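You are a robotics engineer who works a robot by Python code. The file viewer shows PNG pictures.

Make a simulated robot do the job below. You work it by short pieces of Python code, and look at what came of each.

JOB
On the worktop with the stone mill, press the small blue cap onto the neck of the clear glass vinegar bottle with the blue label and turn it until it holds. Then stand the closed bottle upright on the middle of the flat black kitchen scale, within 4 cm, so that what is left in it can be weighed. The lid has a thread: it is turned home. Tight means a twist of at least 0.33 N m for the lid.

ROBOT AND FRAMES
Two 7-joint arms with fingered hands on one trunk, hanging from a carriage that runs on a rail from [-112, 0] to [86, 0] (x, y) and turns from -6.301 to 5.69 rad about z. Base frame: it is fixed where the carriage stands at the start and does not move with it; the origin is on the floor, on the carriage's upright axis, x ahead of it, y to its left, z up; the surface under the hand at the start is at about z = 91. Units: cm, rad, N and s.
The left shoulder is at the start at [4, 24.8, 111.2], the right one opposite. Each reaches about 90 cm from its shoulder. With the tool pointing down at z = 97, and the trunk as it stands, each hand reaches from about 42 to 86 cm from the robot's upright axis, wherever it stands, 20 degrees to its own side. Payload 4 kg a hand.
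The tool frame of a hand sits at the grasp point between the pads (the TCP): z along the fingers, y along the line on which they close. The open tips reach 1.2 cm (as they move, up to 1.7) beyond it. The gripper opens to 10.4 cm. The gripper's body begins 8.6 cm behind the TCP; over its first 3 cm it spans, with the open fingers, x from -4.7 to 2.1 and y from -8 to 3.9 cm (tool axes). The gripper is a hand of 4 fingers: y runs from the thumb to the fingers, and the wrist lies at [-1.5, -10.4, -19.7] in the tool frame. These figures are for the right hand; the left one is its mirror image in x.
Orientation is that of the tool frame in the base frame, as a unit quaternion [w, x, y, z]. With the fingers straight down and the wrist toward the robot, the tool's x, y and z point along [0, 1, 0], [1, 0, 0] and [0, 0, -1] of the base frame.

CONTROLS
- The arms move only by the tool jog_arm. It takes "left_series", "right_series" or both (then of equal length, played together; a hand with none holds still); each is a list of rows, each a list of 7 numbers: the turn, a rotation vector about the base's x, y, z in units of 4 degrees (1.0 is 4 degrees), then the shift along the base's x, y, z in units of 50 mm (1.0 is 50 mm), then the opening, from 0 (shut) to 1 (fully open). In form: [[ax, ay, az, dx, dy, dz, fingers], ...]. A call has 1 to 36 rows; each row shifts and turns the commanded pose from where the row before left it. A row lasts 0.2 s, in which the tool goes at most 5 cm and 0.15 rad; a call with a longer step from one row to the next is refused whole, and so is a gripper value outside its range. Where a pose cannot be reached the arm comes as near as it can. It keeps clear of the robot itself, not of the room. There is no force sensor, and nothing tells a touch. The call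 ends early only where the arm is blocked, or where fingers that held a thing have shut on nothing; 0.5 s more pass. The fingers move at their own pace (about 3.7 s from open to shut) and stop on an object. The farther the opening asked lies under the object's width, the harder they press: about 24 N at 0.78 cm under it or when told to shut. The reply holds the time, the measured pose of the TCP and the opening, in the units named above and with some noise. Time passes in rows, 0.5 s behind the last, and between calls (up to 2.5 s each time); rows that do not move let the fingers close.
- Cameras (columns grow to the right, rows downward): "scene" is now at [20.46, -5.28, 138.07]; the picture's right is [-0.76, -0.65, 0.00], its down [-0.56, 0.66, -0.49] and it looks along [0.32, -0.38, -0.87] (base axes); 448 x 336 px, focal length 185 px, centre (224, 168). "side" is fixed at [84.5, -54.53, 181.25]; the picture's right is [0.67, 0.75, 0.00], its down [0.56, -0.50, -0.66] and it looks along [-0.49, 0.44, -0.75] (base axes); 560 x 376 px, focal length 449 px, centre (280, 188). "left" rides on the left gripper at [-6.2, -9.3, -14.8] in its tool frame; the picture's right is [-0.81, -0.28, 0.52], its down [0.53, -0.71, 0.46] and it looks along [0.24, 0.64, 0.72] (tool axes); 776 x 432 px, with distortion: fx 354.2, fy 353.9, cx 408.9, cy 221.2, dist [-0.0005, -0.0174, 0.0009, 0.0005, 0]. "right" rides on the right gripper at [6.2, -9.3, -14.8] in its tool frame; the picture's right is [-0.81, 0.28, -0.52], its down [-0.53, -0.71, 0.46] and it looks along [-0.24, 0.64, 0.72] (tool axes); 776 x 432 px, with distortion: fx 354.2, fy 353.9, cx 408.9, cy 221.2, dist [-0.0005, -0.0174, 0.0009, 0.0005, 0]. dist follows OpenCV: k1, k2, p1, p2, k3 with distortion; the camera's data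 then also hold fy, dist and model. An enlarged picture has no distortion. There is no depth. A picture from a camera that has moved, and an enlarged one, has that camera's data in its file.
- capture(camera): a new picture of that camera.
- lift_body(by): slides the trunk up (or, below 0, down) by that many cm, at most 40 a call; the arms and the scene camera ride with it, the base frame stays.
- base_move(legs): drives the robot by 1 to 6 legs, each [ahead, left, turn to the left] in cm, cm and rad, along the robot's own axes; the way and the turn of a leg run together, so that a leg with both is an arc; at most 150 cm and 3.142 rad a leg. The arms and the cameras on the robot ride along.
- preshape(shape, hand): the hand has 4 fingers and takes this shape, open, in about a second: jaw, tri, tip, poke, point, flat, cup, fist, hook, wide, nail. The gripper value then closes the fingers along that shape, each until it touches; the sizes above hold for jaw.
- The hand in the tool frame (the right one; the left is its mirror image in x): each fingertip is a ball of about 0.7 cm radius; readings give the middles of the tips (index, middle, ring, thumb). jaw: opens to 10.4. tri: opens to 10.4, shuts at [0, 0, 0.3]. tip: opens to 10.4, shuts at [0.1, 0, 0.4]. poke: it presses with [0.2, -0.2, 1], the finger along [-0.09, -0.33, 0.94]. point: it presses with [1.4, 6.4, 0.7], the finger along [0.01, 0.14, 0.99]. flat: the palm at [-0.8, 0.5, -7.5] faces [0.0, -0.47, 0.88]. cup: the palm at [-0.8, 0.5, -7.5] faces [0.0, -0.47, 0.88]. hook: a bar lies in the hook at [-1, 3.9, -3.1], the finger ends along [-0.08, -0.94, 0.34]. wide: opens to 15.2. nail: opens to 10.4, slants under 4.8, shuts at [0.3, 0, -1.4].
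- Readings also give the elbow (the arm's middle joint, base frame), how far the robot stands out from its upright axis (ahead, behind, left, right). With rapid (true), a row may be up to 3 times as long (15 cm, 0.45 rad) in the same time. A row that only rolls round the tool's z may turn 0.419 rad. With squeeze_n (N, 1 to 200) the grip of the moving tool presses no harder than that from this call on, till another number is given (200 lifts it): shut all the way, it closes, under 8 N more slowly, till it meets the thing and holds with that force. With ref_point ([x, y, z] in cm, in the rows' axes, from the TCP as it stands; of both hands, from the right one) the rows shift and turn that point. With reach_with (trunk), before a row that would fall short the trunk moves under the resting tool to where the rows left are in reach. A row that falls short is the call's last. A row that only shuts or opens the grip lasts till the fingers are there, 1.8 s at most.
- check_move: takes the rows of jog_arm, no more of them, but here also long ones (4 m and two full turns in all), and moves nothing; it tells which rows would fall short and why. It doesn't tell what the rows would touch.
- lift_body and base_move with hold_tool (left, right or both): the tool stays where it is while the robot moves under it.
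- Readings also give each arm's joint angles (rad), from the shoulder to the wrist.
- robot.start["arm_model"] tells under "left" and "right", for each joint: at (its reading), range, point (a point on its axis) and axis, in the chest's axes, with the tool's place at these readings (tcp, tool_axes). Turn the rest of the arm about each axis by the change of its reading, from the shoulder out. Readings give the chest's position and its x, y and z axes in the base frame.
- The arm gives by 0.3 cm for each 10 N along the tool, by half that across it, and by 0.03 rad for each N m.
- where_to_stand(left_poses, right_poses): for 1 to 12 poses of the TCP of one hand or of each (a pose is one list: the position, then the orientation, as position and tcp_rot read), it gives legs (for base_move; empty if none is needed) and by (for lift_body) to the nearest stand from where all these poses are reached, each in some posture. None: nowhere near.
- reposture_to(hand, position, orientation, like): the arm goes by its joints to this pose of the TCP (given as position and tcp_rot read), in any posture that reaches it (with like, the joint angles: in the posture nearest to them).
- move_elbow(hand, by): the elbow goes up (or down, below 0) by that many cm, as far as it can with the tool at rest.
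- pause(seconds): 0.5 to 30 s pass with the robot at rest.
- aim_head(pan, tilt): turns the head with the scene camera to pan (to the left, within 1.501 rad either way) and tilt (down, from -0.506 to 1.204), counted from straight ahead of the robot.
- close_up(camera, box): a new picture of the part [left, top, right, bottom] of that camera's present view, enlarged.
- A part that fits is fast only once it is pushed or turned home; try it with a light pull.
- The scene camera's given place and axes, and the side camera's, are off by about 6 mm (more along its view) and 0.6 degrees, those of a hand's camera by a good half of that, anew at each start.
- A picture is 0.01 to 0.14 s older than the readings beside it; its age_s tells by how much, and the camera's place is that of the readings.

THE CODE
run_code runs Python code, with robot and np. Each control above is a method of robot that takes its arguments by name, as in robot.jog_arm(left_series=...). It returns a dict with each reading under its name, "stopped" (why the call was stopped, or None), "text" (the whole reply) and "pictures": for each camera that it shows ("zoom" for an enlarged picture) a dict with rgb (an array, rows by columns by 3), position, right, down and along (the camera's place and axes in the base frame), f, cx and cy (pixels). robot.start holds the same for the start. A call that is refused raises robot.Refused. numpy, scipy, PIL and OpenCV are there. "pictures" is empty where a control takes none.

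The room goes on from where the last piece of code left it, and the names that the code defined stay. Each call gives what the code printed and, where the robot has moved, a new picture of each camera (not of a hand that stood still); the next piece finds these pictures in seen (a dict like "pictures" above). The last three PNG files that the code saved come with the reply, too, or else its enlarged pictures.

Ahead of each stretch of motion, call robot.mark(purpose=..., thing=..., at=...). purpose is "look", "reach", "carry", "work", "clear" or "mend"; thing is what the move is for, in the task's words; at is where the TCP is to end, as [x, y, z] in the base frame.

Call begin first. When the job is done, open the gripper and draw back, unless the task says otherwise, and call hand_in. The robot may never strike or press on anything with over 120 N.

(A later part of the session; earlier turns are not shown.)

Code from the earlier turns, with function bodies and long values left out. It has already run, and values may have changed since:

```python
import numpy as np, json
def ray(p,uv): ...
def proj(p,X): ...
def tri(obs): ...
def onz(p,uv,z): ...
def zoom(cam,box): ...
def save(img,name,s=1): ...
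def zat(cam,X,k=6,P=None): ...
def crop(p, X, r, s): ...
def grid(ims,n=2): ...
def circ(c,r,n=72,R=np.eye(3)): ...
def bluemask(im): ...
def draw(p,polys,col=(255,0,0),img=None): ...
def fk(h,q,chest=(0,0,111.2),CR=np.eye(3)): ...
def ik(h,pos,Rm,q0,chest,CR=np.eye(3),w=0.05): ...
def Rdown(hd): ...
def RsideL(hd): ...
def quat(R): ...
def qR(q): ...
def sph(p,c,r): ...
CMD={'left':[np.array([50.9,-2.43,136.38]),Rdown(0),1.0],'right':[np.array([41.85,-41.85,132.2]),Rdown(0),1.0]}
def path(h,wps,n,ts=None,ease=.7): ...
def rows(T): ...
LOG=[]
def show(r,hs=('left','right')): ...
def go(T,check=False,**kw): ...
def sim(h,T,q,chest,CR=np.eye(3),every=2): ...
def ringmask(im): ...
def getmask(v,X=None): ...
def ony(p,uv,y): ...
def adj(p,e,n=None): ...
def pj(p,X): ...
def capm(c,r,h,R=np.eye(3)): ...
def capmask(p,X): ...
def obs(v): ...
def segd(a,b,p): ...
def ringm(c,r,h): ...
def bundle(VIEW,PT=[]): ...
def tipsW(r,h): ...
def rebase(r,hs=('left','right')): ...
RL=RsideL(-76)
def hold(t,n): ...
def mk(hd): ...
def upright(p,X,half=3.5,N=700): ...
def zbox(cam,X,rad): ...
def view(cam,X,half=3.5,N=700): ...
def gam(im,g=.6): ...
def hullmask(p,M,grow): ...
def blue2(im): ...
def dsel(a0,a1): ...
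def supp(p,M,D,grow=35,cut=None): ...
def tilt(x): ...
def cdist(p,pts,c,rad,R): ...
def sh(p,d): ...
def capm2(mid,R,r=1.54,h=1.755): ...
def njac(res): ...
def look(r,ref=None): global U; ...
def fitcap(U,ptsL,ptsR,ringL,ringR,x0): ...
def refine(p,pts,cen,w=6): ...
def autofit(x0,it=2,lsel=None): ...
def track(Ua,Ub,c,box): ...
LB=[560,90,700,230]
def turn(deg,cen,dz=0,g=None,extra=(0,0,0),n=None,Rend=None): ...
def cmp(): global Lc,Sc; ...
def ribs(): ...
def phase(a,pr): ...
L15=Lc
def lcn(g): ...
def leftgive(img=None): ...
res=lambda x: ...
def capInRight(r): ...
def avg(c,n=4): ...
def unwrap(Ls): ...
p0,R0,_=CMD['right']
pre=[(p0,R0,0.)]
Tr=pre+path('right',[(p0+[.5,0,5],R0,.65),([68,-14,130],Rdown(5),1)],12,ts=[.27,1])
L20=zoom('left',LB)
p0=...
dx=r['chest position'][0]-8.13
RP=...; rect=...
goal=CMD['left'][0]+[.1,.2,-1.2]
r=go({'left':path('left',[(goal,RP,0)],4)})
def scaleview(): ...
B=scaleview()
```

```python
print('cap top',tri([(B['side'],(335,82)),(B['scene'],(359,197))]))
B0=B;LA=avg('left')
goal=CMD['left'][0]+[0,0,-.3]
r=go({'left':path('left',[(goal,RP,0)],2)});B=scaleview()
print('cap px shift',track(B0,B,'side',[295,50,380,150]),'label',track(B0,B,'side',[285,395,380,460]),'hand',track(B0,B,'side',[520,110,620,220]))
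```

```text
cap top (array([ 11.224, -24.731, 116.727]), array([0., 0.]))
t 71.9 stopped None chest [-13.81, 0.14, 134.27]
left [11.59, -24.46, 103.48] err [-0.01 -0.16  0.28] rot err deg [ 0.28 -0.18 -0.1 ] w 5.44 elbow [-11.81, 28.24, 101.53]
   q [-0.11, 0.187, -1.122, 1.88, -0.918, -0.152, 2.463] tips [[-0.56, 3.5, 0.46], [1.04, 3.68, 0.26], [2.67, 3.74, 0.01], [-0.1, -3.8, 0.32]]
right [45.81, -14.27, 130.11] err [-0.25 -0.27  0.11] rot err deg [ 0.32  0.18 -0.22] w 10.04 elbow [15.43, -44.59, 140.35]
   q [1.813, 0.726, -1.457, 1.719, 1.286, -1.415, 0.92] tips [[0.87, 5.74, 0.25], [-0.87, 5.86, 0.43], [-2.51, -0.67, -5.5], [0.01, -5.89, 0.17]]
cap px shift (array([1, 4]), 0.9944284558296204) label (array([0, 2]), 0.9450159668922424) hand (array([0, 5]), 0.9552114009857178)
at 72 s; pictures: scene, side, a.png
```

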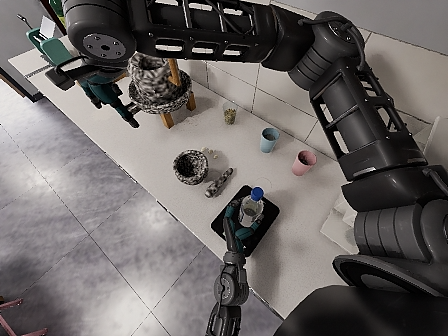

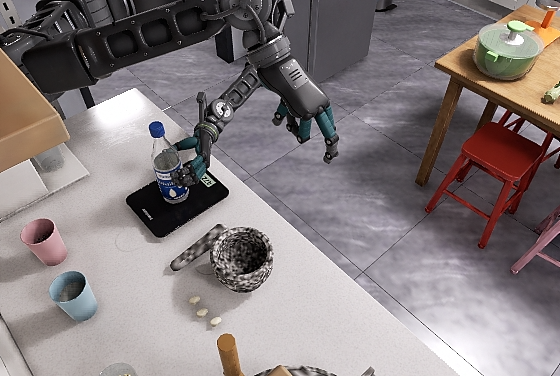

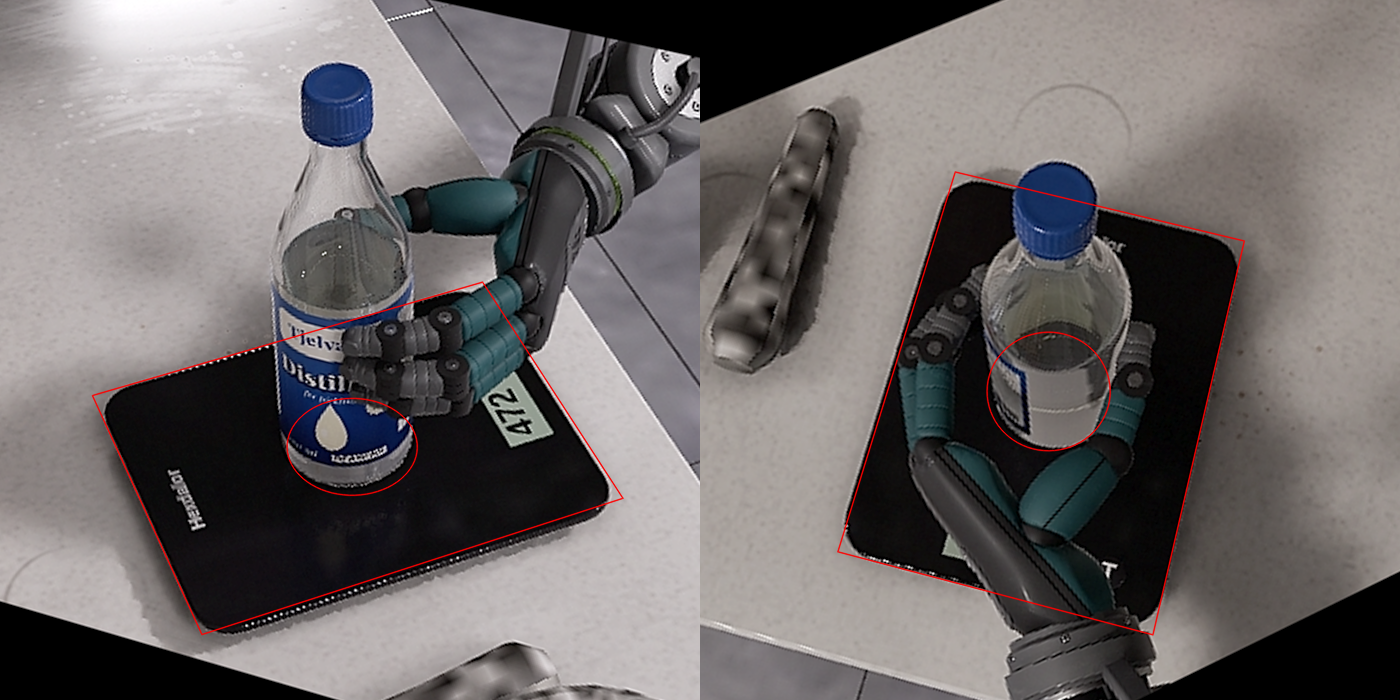

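```python
p0=CMD['left'][0];goal=p0-17*RP[:,2]+[0,0,5]
pre=[(p0,RP,0.)];CMD['left'][2]=1.
T=pre+path('left',[(p0-6*RP[:,2]+[0,0,1],RP,1),(goal,RP,1)],10)
t=robot.check_move(left_series=rows(T))['text'];print(t)
assert t.startswith('every')
robot.mark(purpose='clear',thing='vinegar bottle',at=[float(v) for v in goal])
r=go({'left':T});B=scaleview()
V2={c:view(c,[11.4,-24.5,115.3],half=3.5) for c in('left','side')}
save(np.hstack([gam(V2[c]['rgb'],.8) for c in V2]),'b.png')
```

```text
every row is in reach
left fingertips at the last pose, as now bent (base frame): [[16.5, -8.4, 108.9], [16.6, -8.3, 107.2], [16.7, -8.0, 105.6], [9.3, -7.6, 108.4]]
t 75.6 stopped None chest [-13.81, 0.13, 134.21]
left [12.82, -7.79, 108.28] err [-0.26 -0.43  0.08] rot err deg [ 0.4   0.04 -0.1 ] w 10.04 elbow [-11.87, 44.25, 107.99]
   q [-0.169, 0.71, -0.937, 2.316, -0.766, -0.11, 2.578] tips [[-0.54, 5.79, 0.28], [1.12, 5.85, 0.5], [2.69, 5.97, 0.03], [0.0, -6.03, 0.2]]
right [45.81, -14.29, 130.12] err [-0.25 -0.29  0.12] rot err deg [ 0.32  0.18 -0.22] w 10.04 elbow [15.21, -44.24, 140.8]
   q [1.813, 0.726, -1.457, 1.719, 1.286, -1.415, 0.92] tips [[0.87, 5.74, 0.25], [-0.87, 5.86, 0.43], [-2.51, -0.67, -5.5], [0.01, -5.89, 0.17]]
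at 76 s; pictures: scene, left, side, a.png, b.png
```

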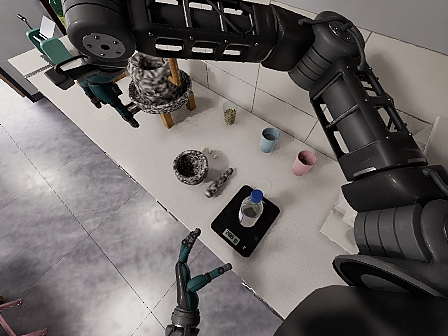

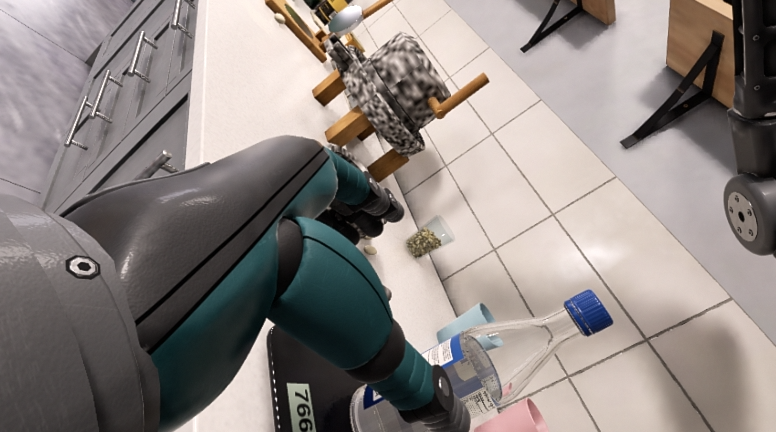

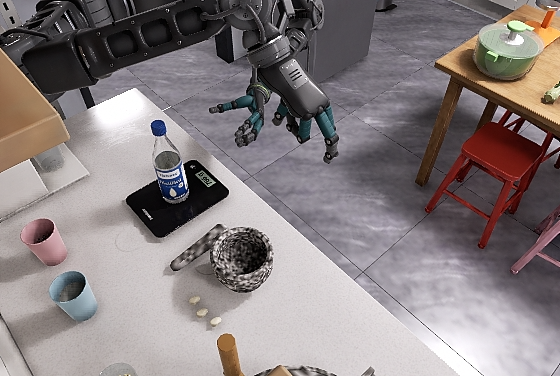

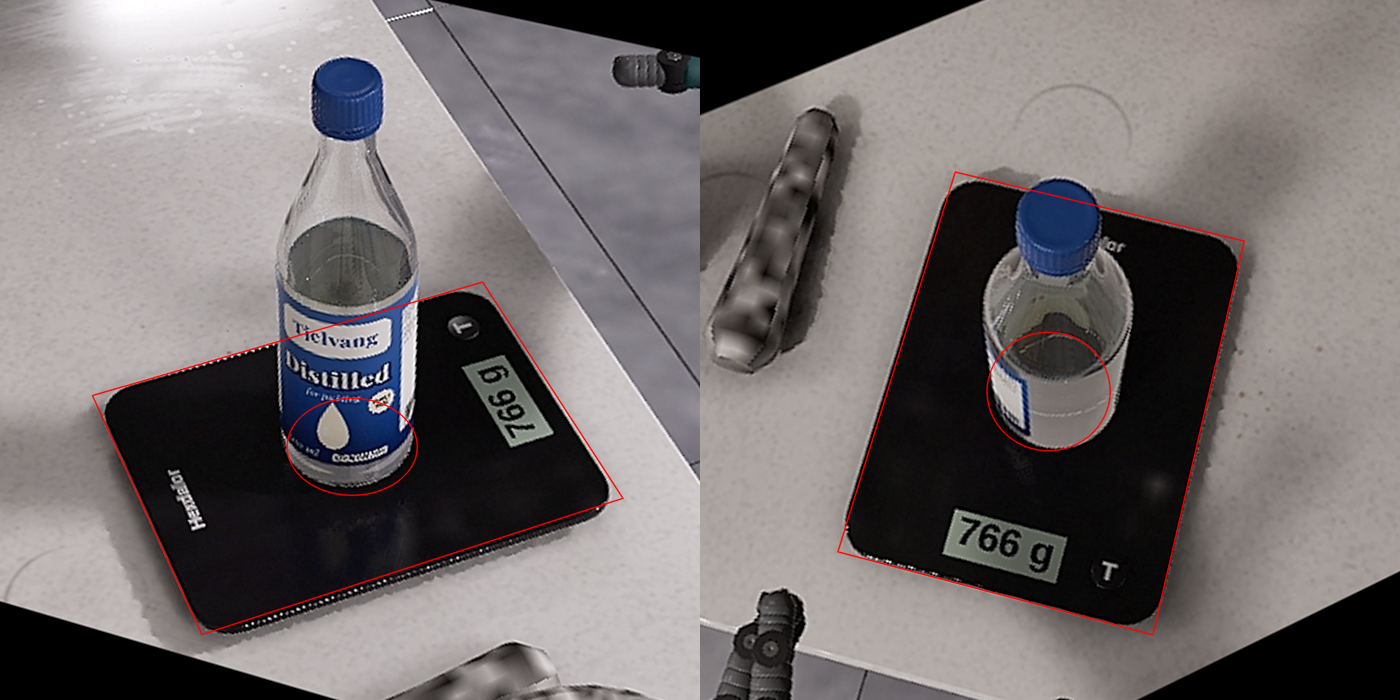

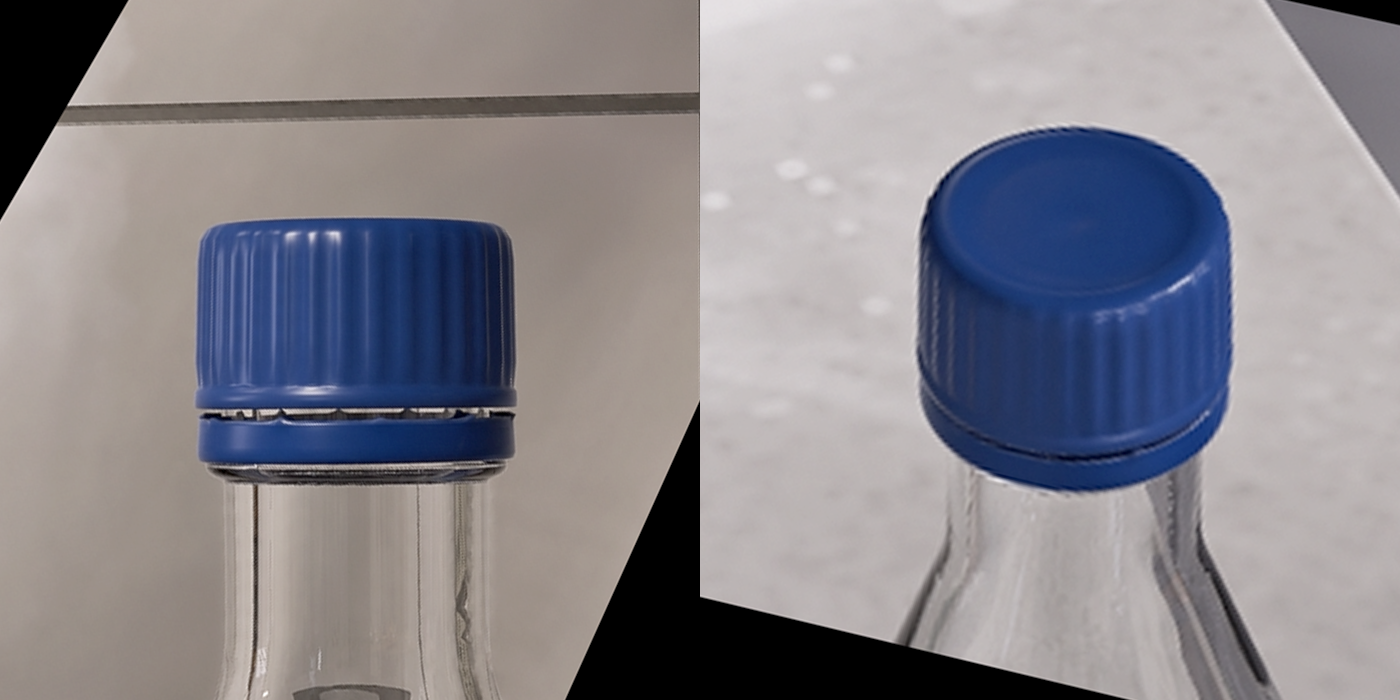

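Request:
hand_in()

```text
Handed in.
```

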